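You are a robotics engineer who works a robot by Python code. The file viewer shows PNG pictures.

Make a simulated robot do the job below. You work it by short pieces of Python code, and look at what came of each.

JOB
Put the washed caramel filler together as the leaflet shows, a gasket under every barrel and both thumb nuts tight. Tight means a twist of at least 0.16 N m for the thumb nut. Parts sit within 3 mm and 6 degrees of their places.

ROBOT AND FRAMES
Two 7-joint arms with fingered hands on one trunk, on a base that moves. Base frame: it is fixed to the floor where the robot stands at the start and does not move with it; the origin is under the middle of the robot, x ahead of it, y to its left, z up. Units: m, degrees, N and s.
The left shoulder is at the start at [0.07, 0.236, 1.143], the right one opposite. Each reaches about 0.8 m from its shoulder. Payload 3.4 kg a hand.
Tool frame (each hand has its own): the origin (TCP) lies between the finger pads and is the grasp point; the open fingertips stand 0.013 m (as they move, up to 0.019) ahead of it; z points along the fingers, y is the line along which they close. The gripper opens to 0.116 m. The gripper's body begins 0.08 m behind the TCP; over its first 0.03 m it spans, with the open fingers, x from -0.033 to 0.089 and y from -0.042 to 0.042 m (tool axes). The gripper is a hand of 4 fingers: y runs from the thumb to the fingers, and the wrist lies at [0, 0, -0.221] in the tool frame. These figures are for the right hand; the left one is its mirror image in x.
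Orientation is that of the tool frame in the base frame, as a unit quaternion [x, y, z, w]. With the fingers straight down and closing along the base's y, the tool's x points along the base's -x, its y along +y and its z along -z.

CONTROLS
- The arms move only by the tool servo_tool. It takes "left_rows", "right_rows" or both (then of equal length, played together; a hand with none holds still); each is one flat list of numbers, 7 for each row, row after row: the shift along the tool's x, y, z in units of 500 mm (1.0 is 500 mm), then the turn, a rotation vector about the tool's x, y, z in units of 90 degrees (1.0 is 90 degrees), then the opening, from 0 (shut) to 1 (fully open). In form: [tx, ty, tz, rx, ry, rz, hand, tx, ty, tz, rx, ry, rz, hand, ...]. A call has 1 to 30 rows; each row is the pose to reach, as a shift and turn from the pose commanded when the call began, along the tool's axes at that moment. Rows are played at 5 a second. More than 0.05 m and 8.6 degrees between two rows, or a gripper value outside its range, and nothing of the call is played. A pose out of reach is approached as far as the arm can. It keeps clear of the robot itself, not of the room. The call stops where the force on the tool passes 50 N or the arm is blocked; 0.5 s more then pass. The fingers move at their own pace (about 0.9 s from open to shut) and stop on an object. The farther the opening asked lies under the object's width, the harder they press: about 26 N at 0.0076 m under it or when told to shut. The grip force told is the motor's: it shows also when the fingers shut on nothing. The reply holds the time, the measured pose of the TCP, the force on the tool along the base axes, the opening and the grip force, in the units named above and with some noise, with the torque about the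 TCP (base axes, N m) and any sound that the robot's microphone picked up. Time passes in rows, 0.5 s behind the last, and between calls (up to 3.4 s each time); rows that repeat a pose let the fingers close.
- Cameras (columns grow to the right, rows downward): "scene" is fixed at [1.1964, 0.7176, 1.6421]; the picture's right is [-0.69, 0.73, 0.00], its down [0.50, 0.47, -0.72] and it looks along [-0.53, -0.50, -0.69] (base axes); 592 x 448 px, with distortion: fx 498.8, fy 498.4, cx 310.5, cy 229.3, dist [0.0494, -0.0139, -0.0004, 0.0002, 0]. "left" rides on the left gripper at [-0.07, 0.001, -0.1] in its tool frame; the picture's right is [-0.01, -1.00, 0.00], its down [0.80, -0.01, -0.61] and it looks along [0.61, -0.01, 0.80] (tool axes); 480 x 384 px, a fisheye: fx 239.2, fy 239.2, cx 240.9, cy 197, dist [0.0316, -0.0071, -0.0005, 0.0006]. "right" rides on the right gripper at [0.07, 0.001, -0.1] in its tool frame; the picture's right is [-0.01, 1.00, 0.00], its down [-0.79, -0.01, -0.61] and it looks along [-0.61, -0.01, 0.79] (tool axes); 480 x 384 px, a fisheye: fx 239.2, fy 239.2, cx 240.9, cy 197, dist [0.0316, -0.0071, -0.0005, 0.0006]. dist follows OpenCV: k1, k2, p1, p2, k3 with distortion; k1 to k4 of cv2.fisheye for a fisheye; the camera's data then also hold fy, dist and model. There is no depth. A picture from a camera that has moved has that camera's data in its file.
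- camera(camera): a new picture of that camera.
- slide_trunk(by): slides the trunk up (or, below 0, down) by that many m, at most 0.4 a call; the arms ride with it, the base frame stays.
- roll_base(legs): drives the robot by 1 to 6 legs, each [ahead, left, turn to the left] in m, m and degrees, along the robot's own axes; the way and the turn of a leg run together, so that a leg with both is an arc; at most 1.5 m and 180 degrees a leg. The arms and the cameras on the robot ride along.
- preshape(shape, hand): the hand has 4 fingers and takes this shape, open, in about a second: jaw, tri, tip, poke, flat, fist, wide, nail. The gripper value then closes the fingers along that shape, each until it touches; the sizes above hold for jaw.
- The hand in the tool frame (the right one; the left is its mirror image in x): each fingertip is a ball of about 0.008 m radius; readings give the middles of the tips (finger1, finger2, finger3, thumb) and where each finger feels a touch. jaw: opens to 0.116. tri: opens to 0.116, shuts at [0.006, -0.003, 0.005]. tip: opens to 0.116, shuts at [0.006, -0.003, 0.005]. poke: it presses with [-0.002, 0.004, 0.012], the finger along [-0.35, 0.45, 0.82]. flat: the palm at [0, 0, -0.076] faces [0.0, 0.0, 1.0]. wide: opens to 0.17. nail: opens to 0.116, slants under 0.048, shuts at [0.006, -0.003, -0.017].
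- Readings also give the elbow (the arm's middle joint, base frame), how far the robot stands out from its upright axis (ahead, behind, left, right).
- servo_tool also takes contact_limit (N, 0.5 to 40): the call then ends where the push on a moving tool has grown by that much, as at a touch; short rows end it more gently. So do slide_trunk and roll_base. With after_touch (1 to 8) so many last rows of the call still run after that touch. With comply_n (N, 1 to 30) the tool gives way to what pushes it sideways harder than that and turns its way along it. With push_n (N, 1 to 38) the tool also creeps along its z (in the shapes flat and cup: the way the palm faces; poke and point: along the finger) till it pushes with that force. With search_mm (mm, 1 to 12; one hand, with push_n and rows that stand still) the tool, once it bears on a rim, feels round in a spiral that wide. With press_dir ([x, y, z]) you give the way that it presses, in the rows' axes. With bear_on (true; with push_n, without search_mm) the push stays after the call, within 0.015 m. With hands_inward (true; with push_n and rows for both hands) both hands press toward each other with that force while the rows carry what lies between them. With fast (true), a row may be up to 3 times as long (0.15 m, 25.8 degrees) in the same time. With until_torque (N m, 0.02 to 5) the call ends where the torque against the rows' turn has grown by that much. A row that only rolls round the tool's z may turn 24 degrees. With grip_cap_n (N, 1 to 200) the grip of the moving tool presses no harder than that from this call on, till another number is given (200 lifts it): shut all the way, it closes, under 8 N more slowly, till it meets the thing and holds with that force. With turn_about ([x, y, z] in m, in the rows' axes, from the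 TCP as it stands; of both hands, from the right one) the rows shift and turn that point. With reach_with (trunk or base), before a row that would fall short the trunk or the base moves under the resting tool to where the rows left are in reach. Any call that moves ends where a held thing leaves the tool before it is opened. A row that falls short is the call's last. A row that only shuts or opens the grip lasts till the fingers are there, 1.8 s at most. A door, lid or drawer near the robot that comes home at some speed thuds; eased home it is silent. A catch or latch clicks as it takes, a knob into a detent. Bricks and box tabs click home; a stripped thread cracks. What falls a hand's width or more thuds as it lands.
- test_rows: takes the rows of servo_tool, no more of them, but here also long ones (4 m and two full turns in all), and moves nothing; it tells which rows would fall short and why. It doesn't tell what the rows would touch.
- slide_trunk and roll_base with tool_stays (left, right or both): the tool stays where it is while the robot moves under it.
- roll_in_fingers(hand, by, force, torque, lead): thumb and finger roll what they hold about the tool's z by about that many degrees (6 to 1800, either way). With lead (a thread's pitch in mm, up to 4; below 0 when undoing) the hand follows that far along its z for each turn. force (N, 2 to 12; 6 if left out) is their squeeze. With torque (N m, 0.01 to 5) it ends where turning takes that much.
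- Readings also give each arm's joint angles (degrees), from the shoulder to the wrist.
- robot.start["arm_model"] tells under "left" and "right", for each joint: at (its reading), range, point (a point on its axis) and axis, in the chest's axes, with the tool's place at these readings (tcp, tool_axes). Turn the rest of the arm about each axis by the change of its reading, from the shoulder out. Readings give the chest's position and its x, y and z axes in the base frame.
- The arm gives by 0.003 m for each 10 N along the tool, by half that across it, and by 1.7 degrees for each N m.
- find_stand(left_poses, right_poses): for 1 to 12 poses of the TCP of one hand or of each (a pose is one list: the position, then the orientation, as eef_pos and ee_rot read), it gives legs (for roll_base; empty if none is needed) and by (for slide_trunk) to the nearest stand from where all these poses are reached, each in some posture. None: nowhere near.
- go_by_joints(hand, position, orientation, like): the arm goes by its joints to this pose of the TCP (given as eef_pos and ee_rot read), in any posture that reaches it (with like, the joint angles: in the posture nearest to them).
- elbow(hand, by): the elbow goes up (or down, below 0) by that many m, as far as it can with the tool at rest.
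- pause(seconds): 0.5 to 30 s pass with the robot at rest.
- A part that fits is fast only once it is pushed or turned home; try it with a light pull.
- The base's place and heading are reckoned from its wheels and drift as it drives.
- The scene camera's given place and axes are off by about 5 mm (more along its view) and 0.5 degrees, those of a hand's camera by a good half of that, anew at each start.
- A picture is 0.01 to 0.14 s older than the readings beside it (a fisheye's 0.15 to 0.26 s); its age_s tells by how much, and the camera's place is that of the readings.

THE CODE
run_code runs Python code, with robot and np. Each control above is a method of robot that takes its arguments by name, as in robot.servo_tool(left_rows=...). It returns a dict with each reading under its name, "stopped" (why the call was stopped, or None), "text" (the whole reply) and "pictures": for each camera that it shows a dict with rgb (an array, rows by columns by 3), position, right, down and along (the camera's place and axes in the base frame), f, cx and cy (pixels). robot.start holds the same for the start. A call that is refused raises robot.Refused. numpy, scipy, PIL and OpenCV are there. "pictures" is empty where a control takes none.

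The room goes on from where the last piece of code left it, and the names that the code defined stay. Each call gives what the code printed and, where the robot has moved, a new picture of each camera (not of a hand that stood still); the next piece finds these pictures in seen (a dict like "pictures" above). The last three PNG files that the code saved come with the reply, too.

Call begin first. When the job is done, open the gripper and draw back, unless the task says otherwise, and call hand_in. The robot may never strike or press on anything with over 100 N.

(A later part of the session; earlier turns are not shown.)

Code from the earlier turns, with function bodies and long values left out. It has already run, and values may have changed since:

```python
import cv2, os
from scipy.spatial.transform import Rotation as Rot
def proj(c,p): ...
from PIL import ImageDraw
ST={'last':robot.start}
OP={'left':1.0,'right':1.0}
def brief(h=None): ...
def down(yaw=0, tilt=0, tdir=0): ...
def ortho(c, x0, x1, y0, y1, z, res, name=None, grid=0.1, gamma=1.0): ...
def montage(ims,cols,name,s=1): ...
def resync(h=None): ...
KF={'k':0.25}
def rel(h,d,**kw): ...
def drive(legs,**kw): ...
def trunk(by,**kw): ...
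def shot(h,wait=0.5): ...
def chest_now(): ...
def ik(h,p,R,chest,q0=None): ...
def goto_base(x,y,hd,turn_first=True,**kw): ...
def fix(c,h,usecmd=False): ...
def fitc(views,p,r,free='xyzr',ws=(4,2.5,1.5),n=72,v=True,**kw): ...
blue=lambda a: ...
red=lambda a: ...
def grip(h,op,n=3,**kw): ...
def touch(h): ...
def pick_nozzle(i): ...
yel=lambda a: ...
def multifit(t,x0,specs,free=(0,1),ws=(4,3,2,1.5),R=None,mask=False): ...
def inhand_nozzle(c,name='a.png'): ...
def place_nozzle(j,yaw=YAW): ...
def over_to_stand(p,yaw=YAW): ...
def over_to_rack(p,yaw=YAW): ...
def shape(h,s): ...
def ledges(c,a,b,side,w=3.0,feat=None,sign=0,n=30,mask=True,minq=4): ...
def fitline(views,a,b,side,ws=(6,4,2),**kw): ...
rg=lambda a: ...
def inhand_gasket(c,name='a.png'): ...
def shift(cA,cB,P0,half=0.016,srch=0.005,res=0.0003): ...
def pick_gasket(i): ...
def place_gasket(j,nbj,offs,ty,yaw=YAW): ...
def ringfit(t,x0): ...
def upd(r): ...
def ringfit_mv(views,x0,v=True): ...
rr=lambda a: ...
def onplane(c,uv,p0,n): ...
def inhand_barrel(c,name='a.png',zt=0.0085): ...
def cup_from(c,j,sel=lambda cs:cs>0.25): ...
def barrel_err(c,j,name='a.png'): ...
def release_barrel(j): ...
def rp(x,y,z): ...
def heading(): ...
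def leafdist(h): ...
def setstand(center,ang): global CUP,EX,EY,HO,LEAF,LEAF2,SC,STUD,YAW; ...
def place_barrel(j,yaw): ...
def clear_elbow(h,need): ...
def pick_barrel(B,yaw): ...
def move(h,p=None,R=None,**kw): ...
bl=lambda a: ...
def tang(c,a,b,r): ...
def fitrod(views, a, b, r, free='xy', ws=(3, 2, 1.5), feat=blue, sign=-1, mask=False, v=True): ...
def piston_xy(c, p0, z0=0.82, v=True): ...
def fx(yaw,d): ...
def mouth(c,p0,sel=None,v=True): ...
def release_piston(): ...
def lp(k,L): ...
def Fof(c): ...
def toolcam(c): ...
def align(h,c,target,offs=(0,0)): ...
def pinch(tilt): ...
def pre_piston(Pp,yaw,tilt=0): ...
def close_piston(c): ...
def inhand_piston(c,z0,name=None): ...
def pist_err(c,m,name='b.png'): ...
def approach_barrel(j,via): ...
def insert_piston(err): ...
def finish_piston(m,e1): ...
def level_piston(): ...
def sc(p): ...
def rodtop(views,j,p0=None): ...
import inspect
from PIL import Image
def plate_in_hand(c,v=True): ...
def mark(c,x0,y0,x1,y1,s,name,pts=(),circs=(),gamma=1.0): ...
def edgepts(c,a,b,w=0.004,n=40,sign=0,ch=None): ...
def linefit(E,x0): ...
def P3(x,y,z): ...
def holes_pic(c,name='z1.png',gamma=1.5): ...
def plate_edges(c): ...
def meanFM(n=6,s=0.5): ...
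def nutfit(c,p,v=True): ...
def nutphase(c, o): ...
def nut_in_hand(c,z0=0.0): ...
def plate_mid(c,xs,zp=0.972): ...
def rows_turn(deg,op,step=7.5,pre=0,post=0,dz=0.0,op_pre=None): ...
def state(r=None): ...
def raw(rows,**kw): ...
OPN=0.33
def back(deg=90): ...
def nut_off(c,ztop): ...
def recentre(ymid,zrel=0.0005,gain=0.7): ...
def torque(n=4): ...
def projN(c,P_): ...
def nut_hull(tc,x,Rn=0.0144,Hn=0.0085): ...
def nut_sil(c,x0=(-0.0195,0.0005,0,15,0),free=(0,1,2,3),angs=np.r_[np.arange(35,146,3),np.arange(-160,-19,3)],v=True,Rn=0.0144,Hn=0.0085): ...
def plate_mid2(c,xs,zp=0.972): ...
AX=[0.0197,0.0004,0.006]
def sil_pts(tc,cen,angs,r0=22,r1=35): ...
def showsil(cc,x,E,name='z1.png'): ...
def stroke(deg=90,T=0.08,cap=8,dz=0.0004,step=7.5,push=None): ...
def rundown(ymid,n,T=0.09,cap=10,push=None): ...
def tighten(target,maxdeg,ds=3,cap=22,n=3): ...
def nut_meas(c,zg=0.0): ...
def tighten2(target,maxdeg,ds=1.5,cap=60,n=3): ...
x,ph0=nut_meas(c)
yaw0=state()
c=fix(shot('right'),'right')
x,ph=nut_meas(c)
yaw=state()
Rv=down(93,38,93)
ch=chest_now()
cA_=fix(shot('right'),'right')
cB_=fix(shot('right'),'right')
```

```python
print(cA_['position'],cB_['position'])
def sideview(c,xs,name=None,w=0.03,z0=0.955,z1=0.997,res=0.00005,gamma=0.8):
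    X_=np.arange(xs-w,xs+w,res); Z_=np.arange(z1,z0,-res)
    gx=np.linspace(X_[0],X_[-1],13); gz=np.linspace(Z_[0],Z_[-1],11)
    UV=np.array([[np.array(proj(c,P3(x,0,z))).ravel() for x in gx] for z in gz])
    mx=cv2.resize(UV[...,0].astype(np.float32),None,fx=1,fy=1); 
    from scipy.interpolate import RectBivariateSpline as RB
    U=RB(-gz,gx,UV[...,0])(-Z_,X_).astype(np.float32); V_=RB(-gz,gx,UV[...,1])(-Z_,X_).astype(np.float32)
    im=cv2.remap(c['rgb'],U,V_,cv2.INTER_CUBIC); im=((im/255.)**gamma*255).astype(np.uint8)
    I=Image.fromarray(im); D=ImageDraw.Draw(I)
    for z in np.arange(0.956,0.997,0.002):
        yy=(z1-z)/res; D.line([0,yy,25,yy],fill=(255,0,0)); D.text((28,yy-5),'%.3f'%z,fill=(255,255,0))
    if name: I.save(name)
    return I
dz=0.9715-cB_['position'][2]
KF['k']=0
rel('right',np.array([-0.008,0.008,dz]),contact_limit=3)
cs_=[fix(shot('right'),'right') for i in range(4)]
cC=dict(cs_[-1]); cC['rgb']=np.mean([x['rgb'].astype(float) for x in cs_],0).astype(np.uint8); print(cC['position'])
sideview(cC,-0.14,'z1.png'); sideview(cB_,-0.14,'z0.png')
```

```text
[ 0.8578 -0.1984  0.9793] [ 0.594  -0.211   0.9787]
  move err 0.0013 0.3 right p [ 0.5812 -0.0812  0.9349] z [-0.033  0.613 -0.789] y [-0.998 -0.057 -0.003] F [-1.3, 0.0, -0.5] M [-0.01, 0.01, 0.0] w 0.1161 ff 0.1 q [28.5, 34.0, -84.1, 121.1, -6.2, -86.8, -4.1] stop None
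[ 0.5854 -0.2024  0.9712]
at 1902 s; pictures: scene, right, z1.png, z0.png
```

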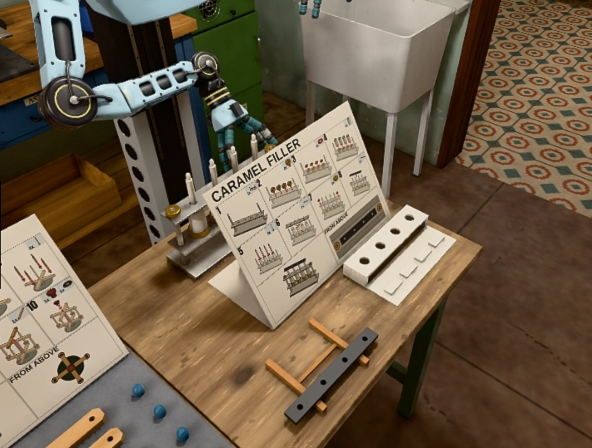

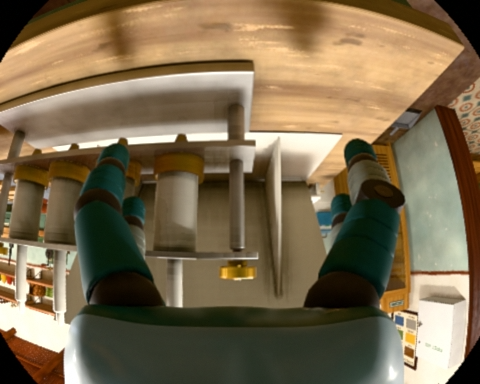

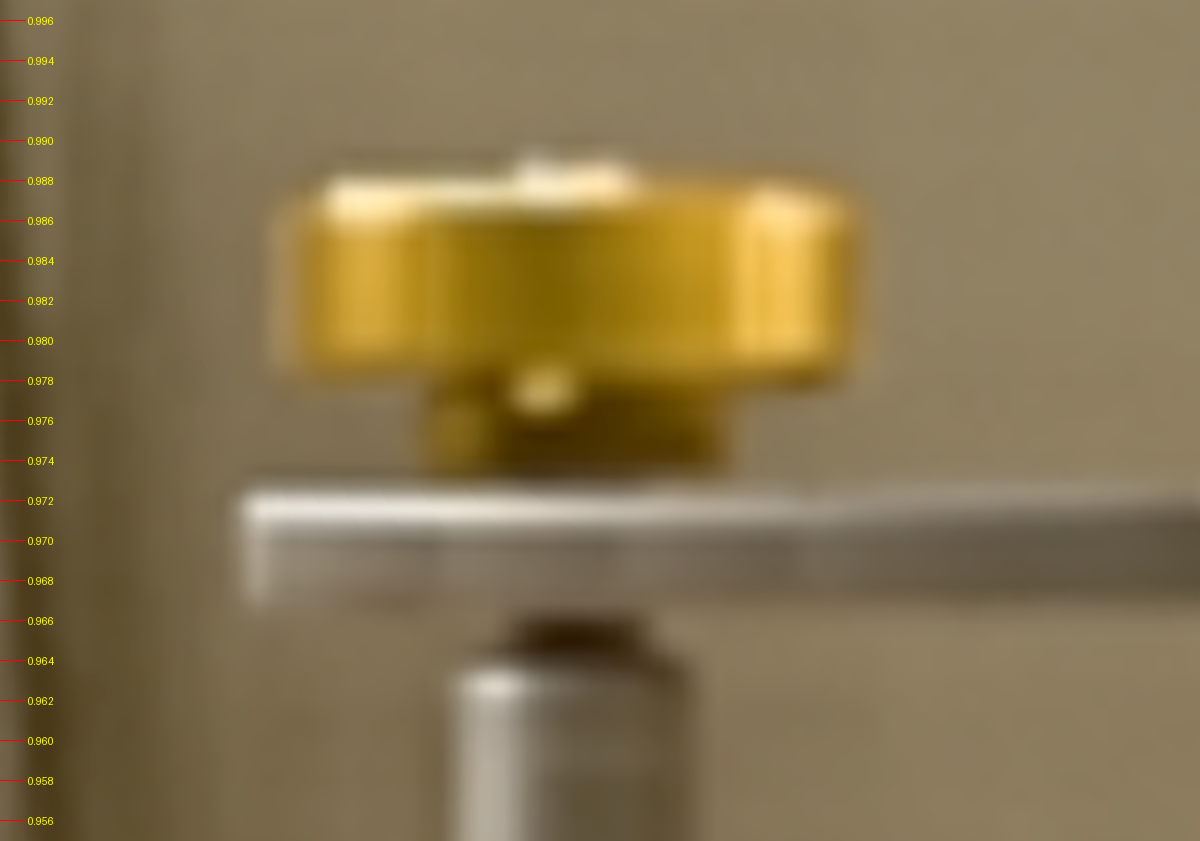

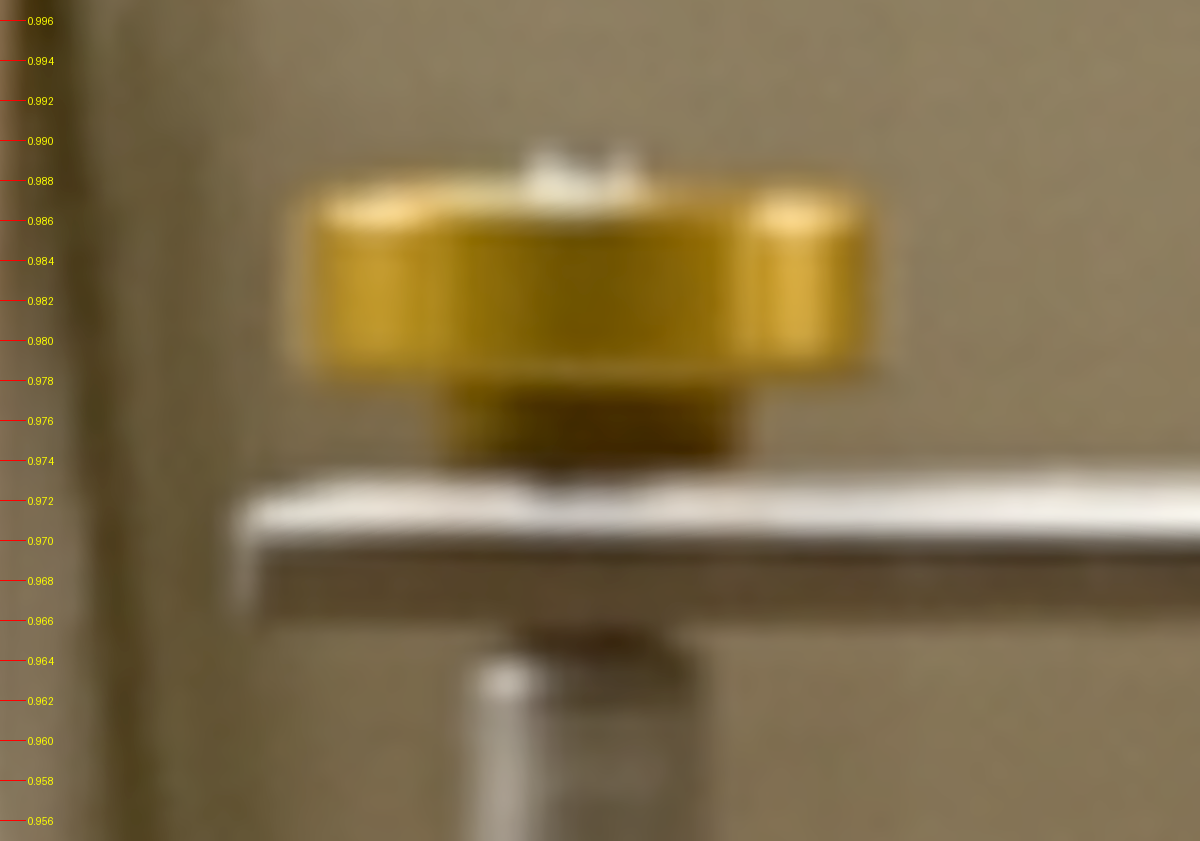

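```python
KF['k']=0.3
move('right',np.array([0.60,-0.115,0.96]),down(93),step=0.02,contact_limit=4)
move('right',np.array([0.66,-0.10,1.09]),down(93),step=0.02)
VR2=[]
for p in ([0.72,-0.01,1.10],[0.72,0.035,1.12]):
    move('right',np.array(p),down(93),step=0.02); VR2.append(fix(shot('right'),'right'))
print(leafdist('right'))
tp_=[P3(-0.09+0.06*j,0,1.046) for j in range(4)]
I=[mark(cc,40,20,440,160,4,None,pts=tp_,gamma=1.6) for cc in VR2]; montage(I,1,'z1.png')
```

```text
move err 0.0011 0.3 right p [ 0.5997 -0.1147  0.961 ] z [-0.003 -0.    -1.   ] y [-0.998 -0.057  0.003] F [0.1, 0.3, -0.2] M [0.03, -0.05, -0.01] w 0.1161 ff 0.1 q [34.3, 32.6, -65.8, 117.9, 45.0, -99.6, -18.6] stop None
  move err 0.0009 0.3 right p [ 0.66   -0.0997  1.0909] z [-0.003 -0.    -1.   ] y [-0.998 -0.057  0.003] F [0.1, -0.2, 0.3] M [-0.02, 0.0, 0.01] w 0.1161 ff 0.0 q [57.5, 48.6, -64.1, 131.1, 74.2, -103.5, -13.7] stop None
  move err 0.0019 0.1 right p [ 0.7219 -0.0102  1.1002] z [ 0.001 -0.001 -1.   ] y [-0.999 -0.051 -0.001] F [-0.7, 0.6, -0.3] M [0.0, 0.03, 0.03] w 0.1161 ff 0.0 q [60.6, 52.8, -60.2, 114.2, 76.2, -101.9, -33.6] stop None
  move err 0.0014 0.3 right p [0.7194 0.0354 1.1188] z [ 0.001 -0.001 -1.   ] y [-0.999 -0.048 -0.001] F [-1.2, 0.6, 0.0] M [-0.01, 0.01, 0.01] w 0.1161 ff 0.0 q [66.5, 47.0, -61.3, 102.3, 76.4, -103.8, -39.4] stop None
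[0.254 0.254 0.076]
at 1912 s; pictures: scene, right, z1.png
```

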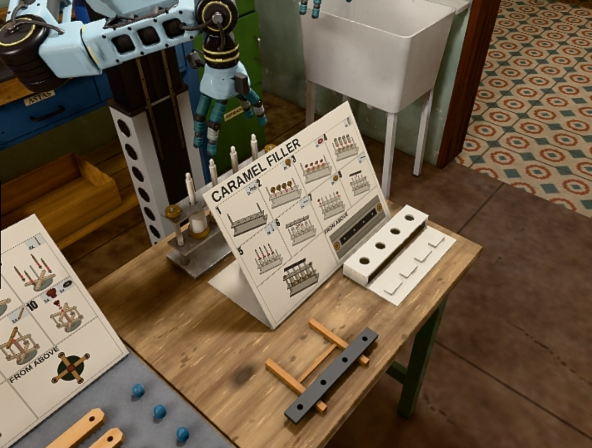

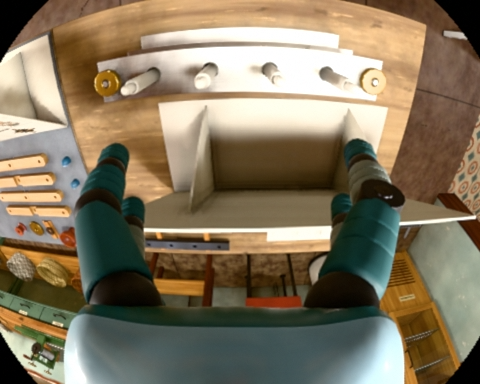

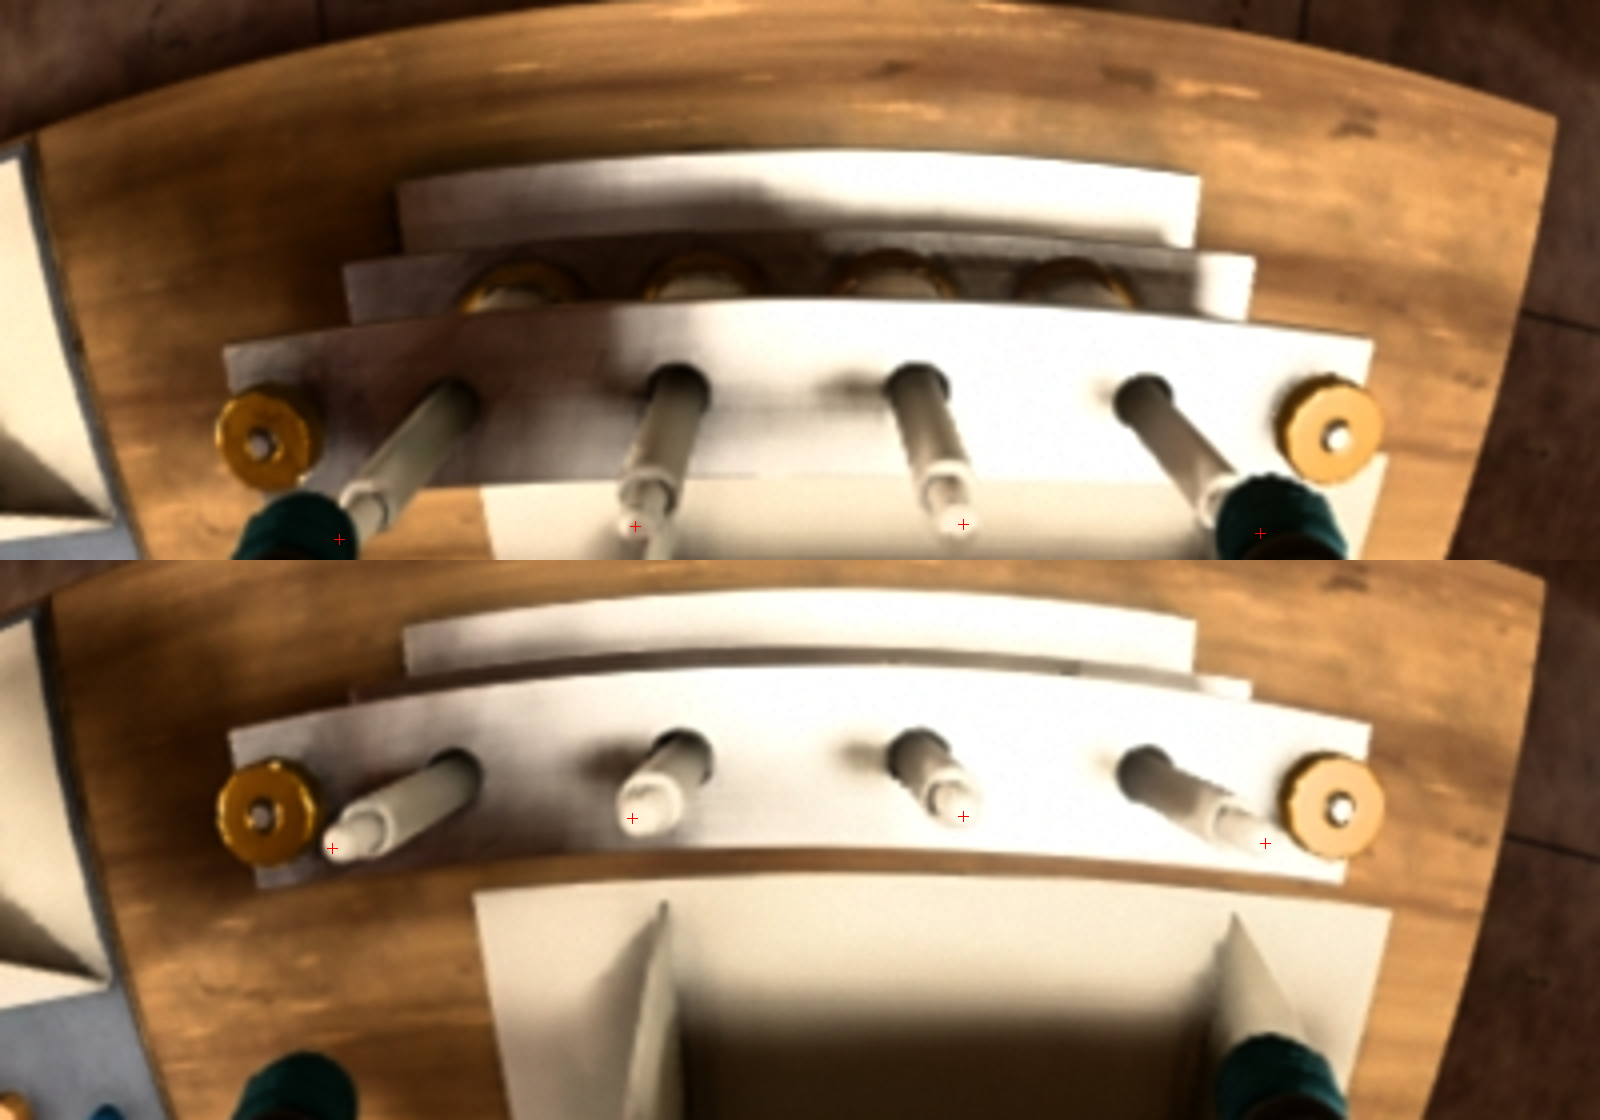

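```python
move('right',np.array([0.73,-0.04,1.22]),down(heading()),step=0.03)
print(ST['last']['stands out'], ST['last']['left_eef_pos'], ST['last']['right_elbow'])
goto_base(0.05,-0.49,94)
goto_base(0.01,0.15,94)
resync('right') if 'h' in str(inspect.signature(resync)) else resync()
c=fix(shot('right'),'right'); print(c['tp'])
ortho(c,0.1,1.1,-0.2,0.6,0.82,0.001,'z1.png',grid=0.05)
```

```text
move err 0.0003 0.4 right p [ 0.73   -0.0401  1.2197] z [ 0.003  0.    -1.   ] y [-0.998 -0.057 -0.003] F [0.3, -0.1, -0.2] M [0.02, 0.0, -0.02] w 0.1161 ff 0.0 q [85.3, 58.3, -67.3, 119.2, 96.9, -107.5, -28.1] stop None
[0.454, 0.263, 0.551, 0.525] [0.2767, -0.1158, 1.1992] [0.9807, -0.1913, 1.3457]
base [0.0579, -0.4909, 93.2] None [0.454, 0.263, 0.554, 0.522]
base [0.0064, 0.1312, 94.3] None [0.455, 0.263, 0.551, 0.525]
[0.1883 0.552  1.2186]
at 1922 s; pictures: scene, right, left, z1.png
```

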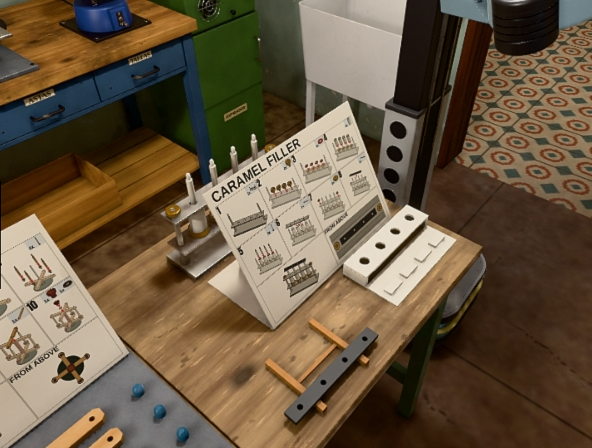

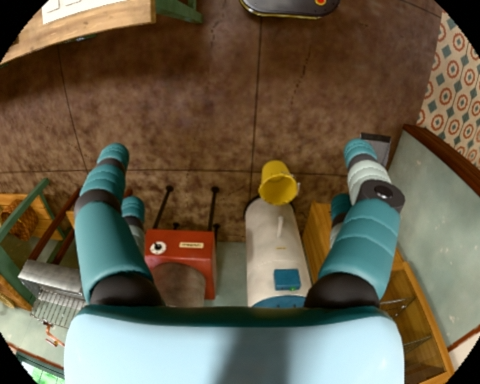

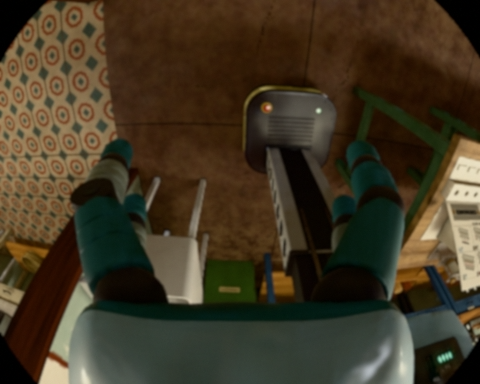

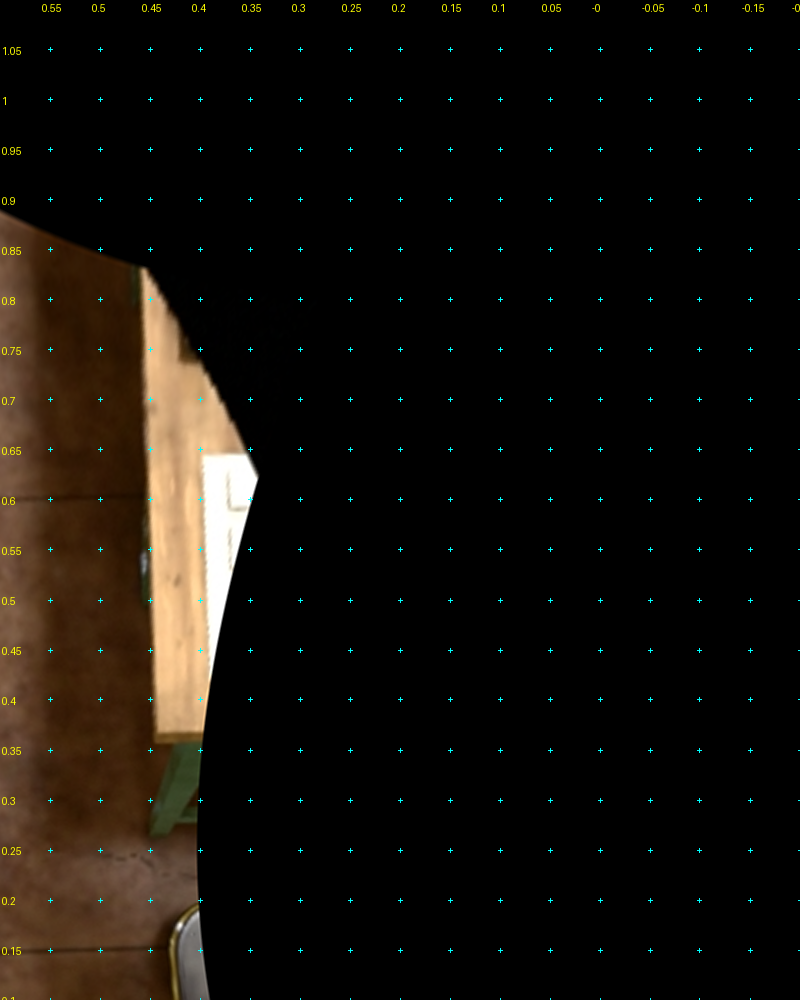

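```python
goto_base(0.012,0.20,75)
goto_base(0.048,0.385,74.5)
resync('right') if 'h' in str(inspect.signature(resync)) else resync()
brief('right'); print(ST['last']['chest position'])
move('right',np.array([0.62,0.50,1.18]),down(35),step=0.03)
move('right',np.array([0.76,0.43,1.10]),down(2),step=0.03)
print(leafdist('right'),ST['last']['right_elbow'])
c=fix(shot('right'),'right')
ortho(c,0.65,1.0,0.28,0.5,0.839,0.0004,'z1.png',grid=0.02)
```

```text
base [0.0109, 0.2086, 75.0] None [0.459, 0.263, 0.551, 0.524]
base [0.0482, 0.3812, 75.3] None [0.453, 0.263, 0.551, 0.525]
right p [0.3549 0.7166 1.2191] z [ 0.002  0.004 -1.   ] y [-0.967  0.255 -0.001] F [-0.5, 0.5, -0.6] M [-0.01, 0.0, 0.0] w 0.1161 ff 0.0 q [85.3, 58.3, -67.2, 119.2, 97.0, -107.6, -28.5] stop None
[0.0458, 0.3848, 1.3484]
  move err 0.0020 0.3 right p [0.6205 0.5015 1.1812] z [-0.004 -0.001 -1.   ] y [-0.571  0.821  0.001] F [-0.4, 0.5, -0.6] M [0.02, 0.0, -0.01] w 0.1161 ff 0.1 q [79.6, 120.4, -74.2, 117.3, 97.9, -93.8, -51.8] stop None
  move err 0.0035 0.1 right p [0.763  0.4283 1.1008] z [ 0.  0. -1.] y [-0.034  0.999  0.   ] F [0.0, -0.3, -1.0] M [0.0, -0.01, 0.0] w 0.1161 ff 0.1 q [75.4, 114.2, -87.4, 82.8, 97.4, -80.1, -48.7] stop None
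[0.318 0.318 0.287] [0.5228, 0.2429, 1.372]
at 1934 s; pictures: scene, right, left, z1.png
```

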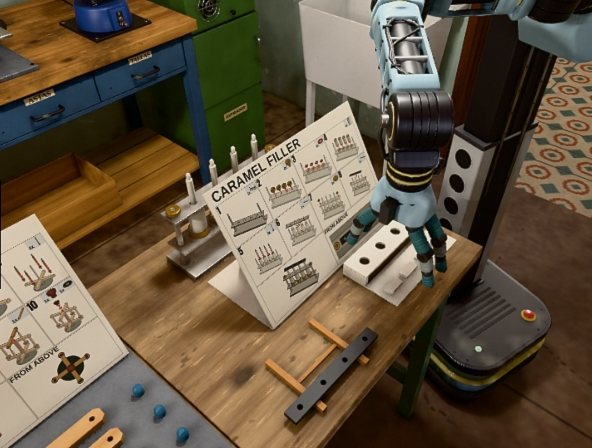

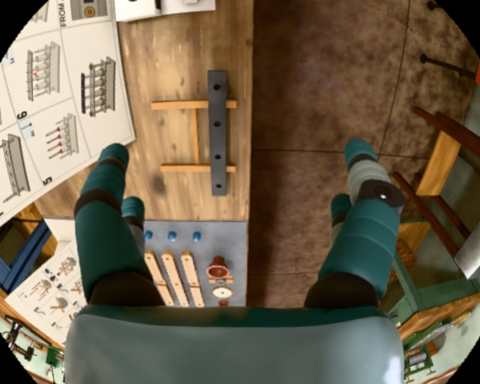

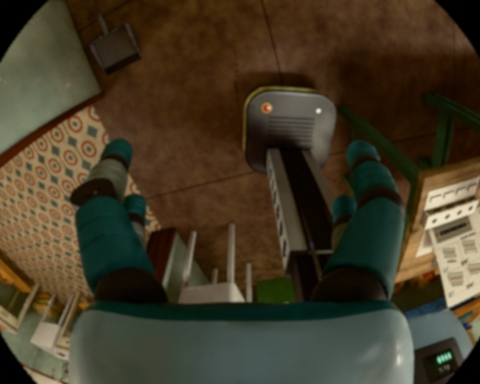

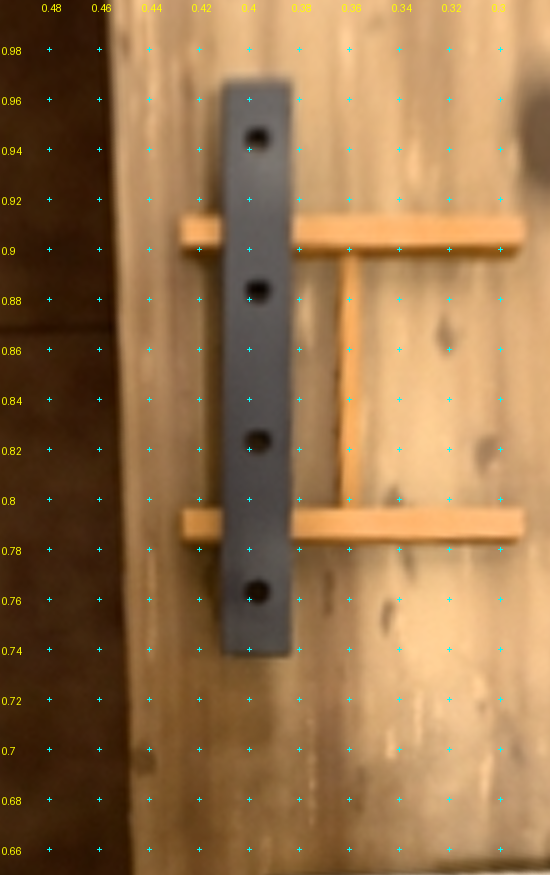

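```python
goto_base(0.070,0.372,73.2)
trunk(-0.14)
resync('right') if 'h' in str(inspect.signature(resync)) else resync()
brief('right'); print(leafdist('right'))
ch=chest_now(); print(ik('right',np.array([0.853,0.3965,0.84]),down(0),ch)[:2])
VB=[]
for p,yw in (([0.80,0.44,0.93],-15),([0.85,0.3965,0.90],0)):
    move('right',np.array(p),down(yw),op=0.6,step=0.02,contact_limit=5); VB.append(fix(shot('right'),'right'))
c=VB[-1]; print(leafdist('right'))
montage([ortho(cc,0.72,0.99,0.35,0.44,0.839,0.00025,None,grid=0.02,gamma=0.6) for cc in VB],2,'z1.png')
```

```text
base [0.0653, 0.373, 73.1] None [0.454, 0.263, 0.55, 0.728]
chest [0.07, 0.3742, 1.2123] None
right p [0.7846 0.3925 0.9611] z [ 0.002 -0.    -1.   ] y [0.002 1.    0.   ] F [0.2, -0.4, 0.4] M [-0.03, -0.03, -0.02] w 0.1161 ff 0.1 q [75.3, 114.3, -87.7, 83.0, 97.3, -79.6, -48.6] stop None
[0.188 0.188 0.186]
(array([ 58.4997,  87.1555, -98.9917,  42.2305, 121.2091, -62.9286, -69.4045]), np.float64(0.0014782159275825916))
  move err 0.0021 0.2 right p [0.801  0.4417 0.9306] z [ 0.002  0.002 -1.   ] y [0.258 0.966 0.002] F [0.0, -0.2, 1.1] M [0.0, -0.02, 0.03] w 0.0704 ff 0.1 q [73.6, 103.8, -89.6, 74.9, 97.9, -75.9, -31.9] stop None
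  move err 0.0004 0.3 right p [0.8501 0.3968 0.8998] z [ 0.004 -0.004 -1.   ] y [-0.002  1.    -0.004] F [-0.5, 0.1, 0.0] M [0.02, -0.01, -0.02] w 0.0704 ff 0.0 q [71.5, 96.3, -96.2, 53.1, 106.7, -71.8, -63.0] stop None
[0.225 0.225 0.158]
at 1946 s; pictures: scene, right, left, z1.png
```

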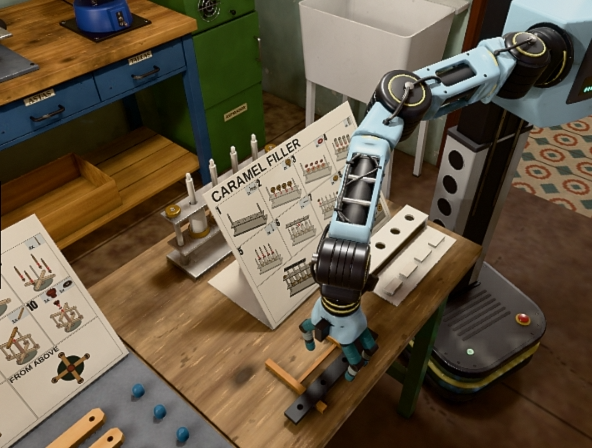

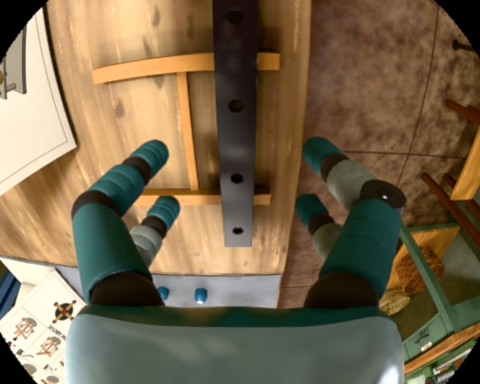

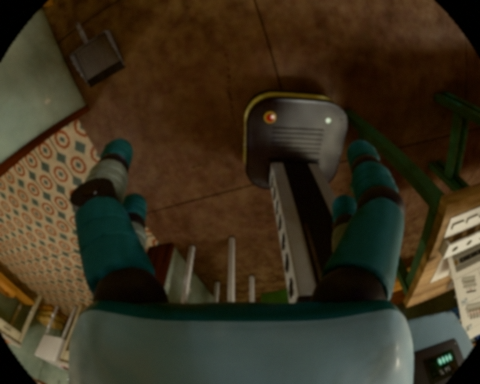

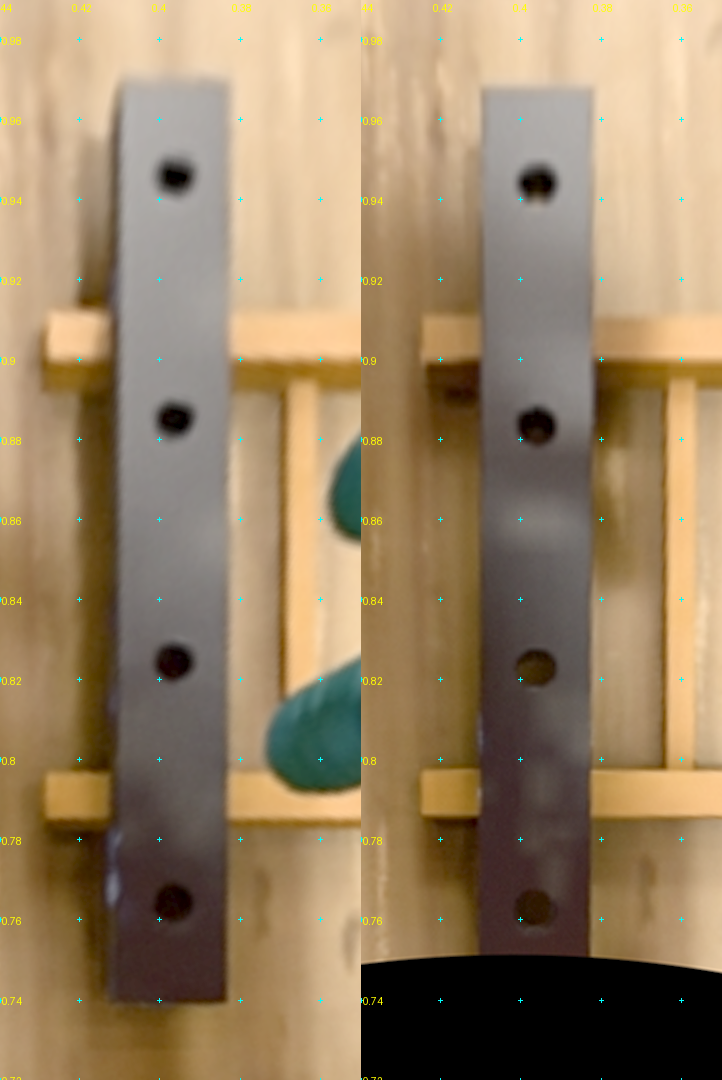

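```python
BC=np.array([0.8535,0.396,0.840]); BA=-0.25
move('right',np.array([BC[0],BC[1],0.86]),down(BA),op=0.34,step=0.01,contact_limit=4)
def bar_holes(c,z,x0=0.0,y0=0.0,v=True):
    tc=toolcam(c); out=[]
    for d in (-0.09,-0.03,0.03,0.09):
        try: out.append(fitc([tc],np.array([d+x0,y0,z]),0.0048,free='xyr',feat=blue,sign=1,v=False,ws=(3,2,1.5)))
        except Exception as e: out.append(np.full(4,np.nan))
    if v: print(np.round(np.array(out)*1000,2))
    return np.array(out)
c=fix(shot('right'),'right'); Hb=bar_holes(c,0.840-c['tp'][2])
KF['k']=0
ex_=np.mean(Hb[1:,0]-np.array([-0.03,0.03,0.09])); ey_=np.mean(Hb[1:3,1])-0.0004; print(ex_,ey_)
rel('right',Fof(c).apply([ex_,ey_,-0.006]))
rel('right',np.array([0,0,0.8405-(c['tp'][2]-0.006)]),step=0.003,contact_limit=3)
c=fix(shot('right'),'right'); Hb=bar_holes(c,0.840-c['tp'][2]); print(touch('right'))
mark(c,150,0,330,300,4,'z1.png',gamma=0.7)
```

```text
move err 0.0013 0.3 right p [0.8526 0.3954 0.8592] z [ 0.002 -0.004 -1.   ] y [ 0.006  1.    -0.004] F [0.4, -0.1, -0.1] M [0.02, 0.02, 0.0] w 0.0383 ff 0.0 q [66.9, 90.7, -102.2, 46.1, 116.1, -65.7, -66.9] stop None
[[-90.45   0.14 -19.5    5.41]
 [-30.23   0.42 -19.5    5.1 ]
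 [ 30.03   0.7  -19.5    5.08]
 [ 90.23   0.92 -19.5    4.91]]
1.051727884560441e-05 0.00015671218677759164
  move err 0.0024 0.2 right p [0.8539 0.3941 0.8525] z [ 0.002 -0.004 -1.   ] y [ 0.006  1.    -0.004] F [0.1, -0.1, 0.6] M [-0.01, 0.02, 0.0] w 0.0383 ff 0.0 q [65.8, 89.8, -103.0, 44.9, 118.0, -64.7, -67.8] stop None
  move err 0.0015 0.2 right p [0.854  0.3971 0.8402] z [ 0.002 -0.004 -1.   ] y [ 0.006  1.    -0.004] F [-0.5, 0.7, 0.2] M [0.0, -0.03, 0.01] w 0.0383 ff 0.0 q [63.7, 87.7, -104.2, 42.6, 121.4, -63.0, -69.2] stop None
[[-92.5    0.24  -1.18   6.73]
 [-30.42   0.54  -1.18   5.12]
 [ 30.23   0.8   -1.18   5.19]
 [ 90.9    1.16  -1.18   4.95]]
{}
at 1951 s; pictures: scene, right, z1.png
```

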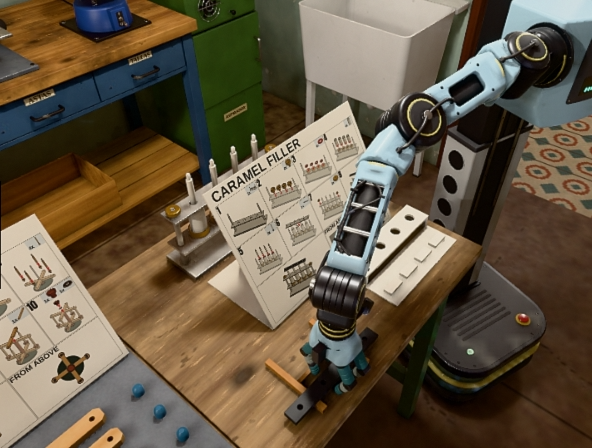

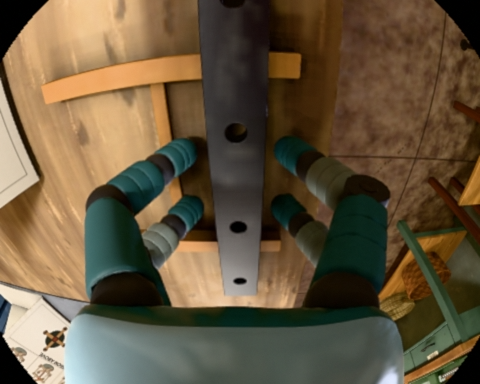

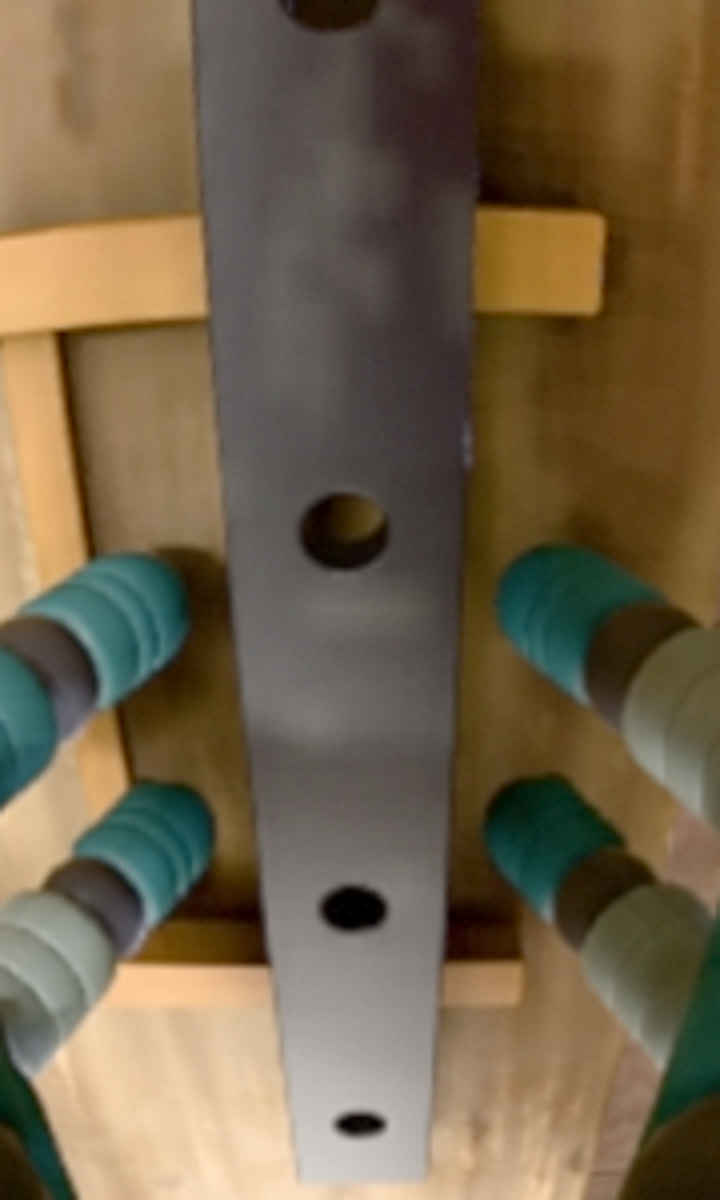

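```python
grip('right',0.16,n=5,grip_cap_n=7)
grip('right',0.05,n=4,grip_cap_n=18)
brief('right'); print(touch('right'))
rel('right',np.array([0,0,0.012]),step=0.003)
print(meanFM(3)); print(touch('right'))
c=fix(shot('right'),'right'); Hb=bar_holes(c,-0.0005)
mark(c,150,0,330,300,4,'z1.png',gamma=0.7)
```

```text
right p [0.8547 0.3957 0.8396] z [ 0.004 -0.004 -1.   ] y [ 0.006  1.    -0.004] F [-0.1, 0.0, 0.3] M [0.02, -0.07, -0.01] w 0.0256 ff 18.0 q [63.4, 87.5, -104.3, 42.3, 121.7, -62.8, -69.4] stop None
{'right_touch': [[0.019, 0.0142, 0.0035], [-0.0184, 0.0138, 0.0042], [-0.0193, -0.015, 0.0036], [0.0179, -0.014, 0.0027]]}
  move err 0.0015 0.2 right p [0.8541 0.3948 0.8528] z [ 0.002 -0.004 -1.   ] y [ 0.006  1.    -0.004] F [0.4, 0.0, -0.1] M [0.02, 0.03, 0.01] w 0.0256 ff 18.0 q [65.2, 89.4, -102.5, 44.5, 118.1, -64.7, -67.8] stop None
(array([ 0.1   , -0.0333, -0.9567]), array([-0.0033,  0.0133,  0.0033]), array([0.8543, 0.3948, 0.8529]))
{'right_touch': [[0.0192, 0.0138, 0.0042], [-0.0187, 0.0145, 0.0038], [-0.0184, -0.0139, 0.0034], [0.0174, -0.0141, 0.0032]]}
[[-92.36  -0.71  -0.5    6.74]
 [-30.11  -0.25  -0.5    5.16]
 [ 30.47   0.42  -0.5    5.17]
 [ 90.36   1.01  -0.5    4.95]]
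at 1958 s; pictures: scene, right, z1.png
```

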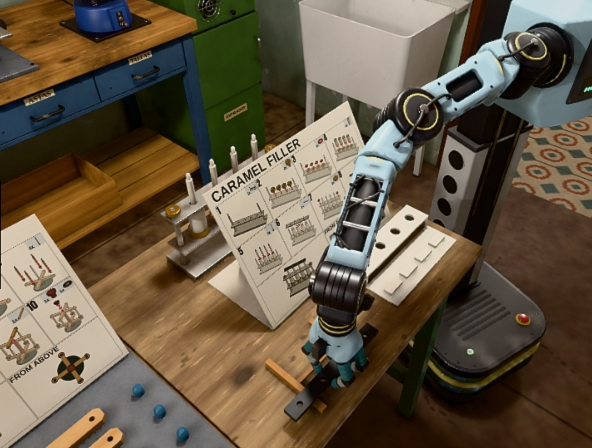

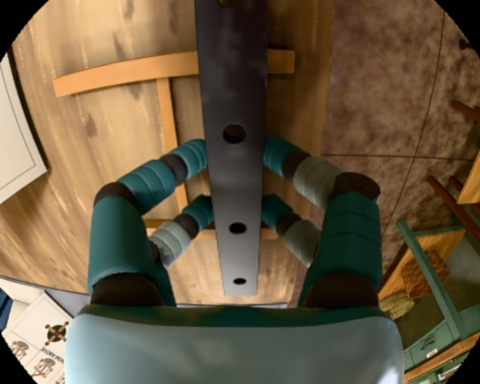

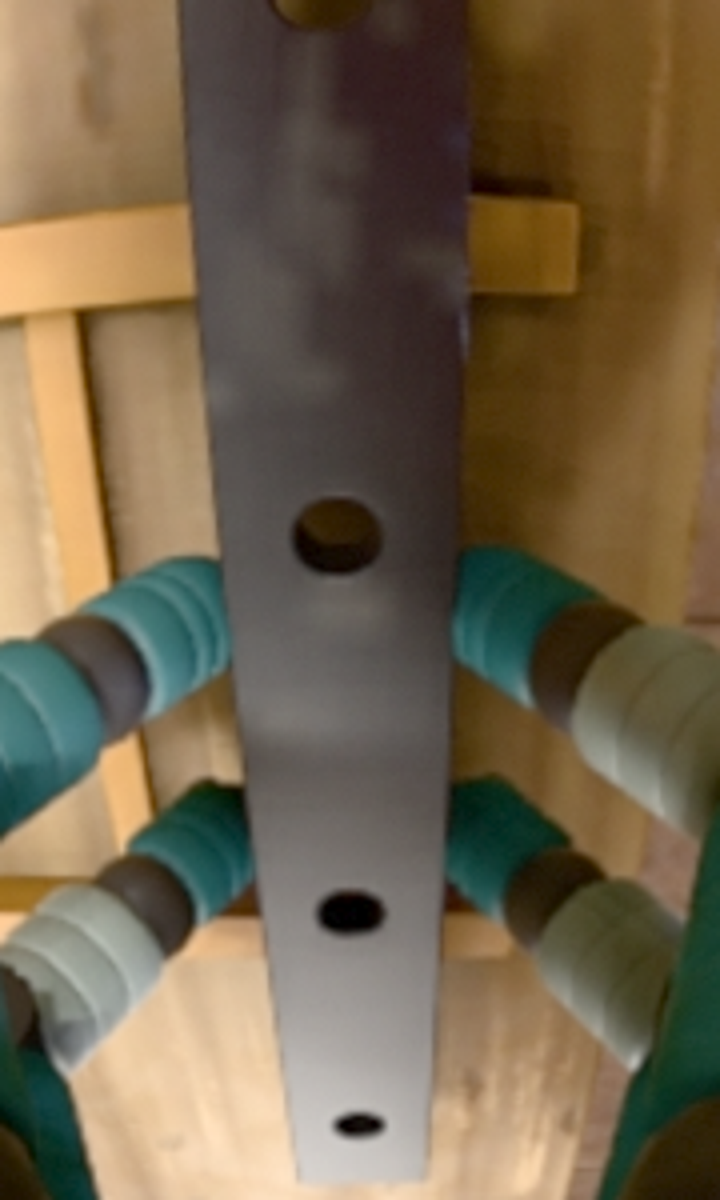

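```python
KF['k']=0.3
move('right',np.array([0.85,0.395,0.90]),down(0),step=0.012)
trunk(0.13)
resync('right') if 'h' in str(inspect.signature(resync)) else resync()
move('right',np.array([0.81,0.37,1.17]),down(0),step=0.02)
move('right',np.array([0.725,0.31,1.17]),down(0),step=0.02)
print(leafdist('right'),touch('right'))
goto_base(0.06,0.13,73)
drive([[0,0,-14]])
resync('right') if 'h' in str(inspect.signature(resync)) else resync()
brief('right'); print(touch('right'))
move('right',np.array([0.70,-0.085,1.13]),down(1.2),step=0.02)
c=fix(shot('right'),'right'); VC=[c]
Image.fromarray(c['rgb']).resize((1200,960),Image.LANCZOS).save('z1.png')
```

```text
move err 0.0007 0.3 right p [0.85   0.3957 0.8999] z [-0.006  0.    -1.   ] y [0. 1. 0.] F [0.2, -0.5, -0.5] M [-0.03, -0.01, -0.03] w 0.0256 ff 18.3 q [69.6, 96.6, -93.7, 52.8, 107.2, -72.7, -63.7] stop None
chest [0.0705, 0.3746, 1.3349] None
  move err 0.0023 0.1 right p [0.8112 0.3719 1.1697] z [ 0.  0. -1.] y [-0.002  1.     0.   ] F [0.0, -0.3, 0.0] M [0.02, -0.02, -0.03] w 0.0259 ff 17.9 q [73.3, 113.0, -72.2, 73.3, 95.5, -94.0, -55.5] stop None
  move err 0.0019 0.3 right p [0.7238 0.3109 1.1712] z [ 0.004  0.002 -1.   ] y [-0.     1.     0.002] F [-0.5, -0.1, -1.2] M [0.04, -0.02, -0.01] w 0.026 ff 18.3 q [79.9, 135.6, -78.4, 99.7, 97.8, -92.9, -51.9] stop None
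[0.289 0.289 0.221] {'right_touch': [[0.0193, 0.0142, 0.0037], [-0.0189, 0.0139, 0.0034], [-0.0188, -0.0136, 0.0042], [0.019, -0.0138, 0.0038]]}
base [0.0636, 0.1315, 73.0] None [0.452, 0.263, 0.548, 0.695]
base [0.061, 0.1259, 58.8] None [0.454, 0.263, 0.549, 0.694]
right p [ 0.6817 -0.0933  1.1728] z [ 0.002  0.004 -1.   ] y [0.246 0.969 0.004] F [0.3, -0.4, -1.0] M [0.01, -0.01, -0.02] w 0.0245 ff 17.7 q [79.9, 135.7, -78.3, 99.8, 97.9, -93.1, -51.9] stop None
{'right_touch': [[0.0173, 0.0131, 0.0038], [-0.0186, 0.0143, 0.0037], [-0.0177, -0.0142, 0.0046], [0.0181, -0.0149, 0.0046]]}
  move err 0.0028 0.2 right p [ 0.6988 -0.0875  1.1296] z [ 0.002  0.    -1.   ] y [-0.018  1.    -0.   ] F [1.0, 0.4, -0.7] M [-0.03, 0.0, 0.0] w 0.0245 ff 17.7 q [80.9, 131.5, -85.4, 96.8, 95.7, -87.0, -66.9] stop None
at 1972 s; pictures: scene, right, left, z1.png
```

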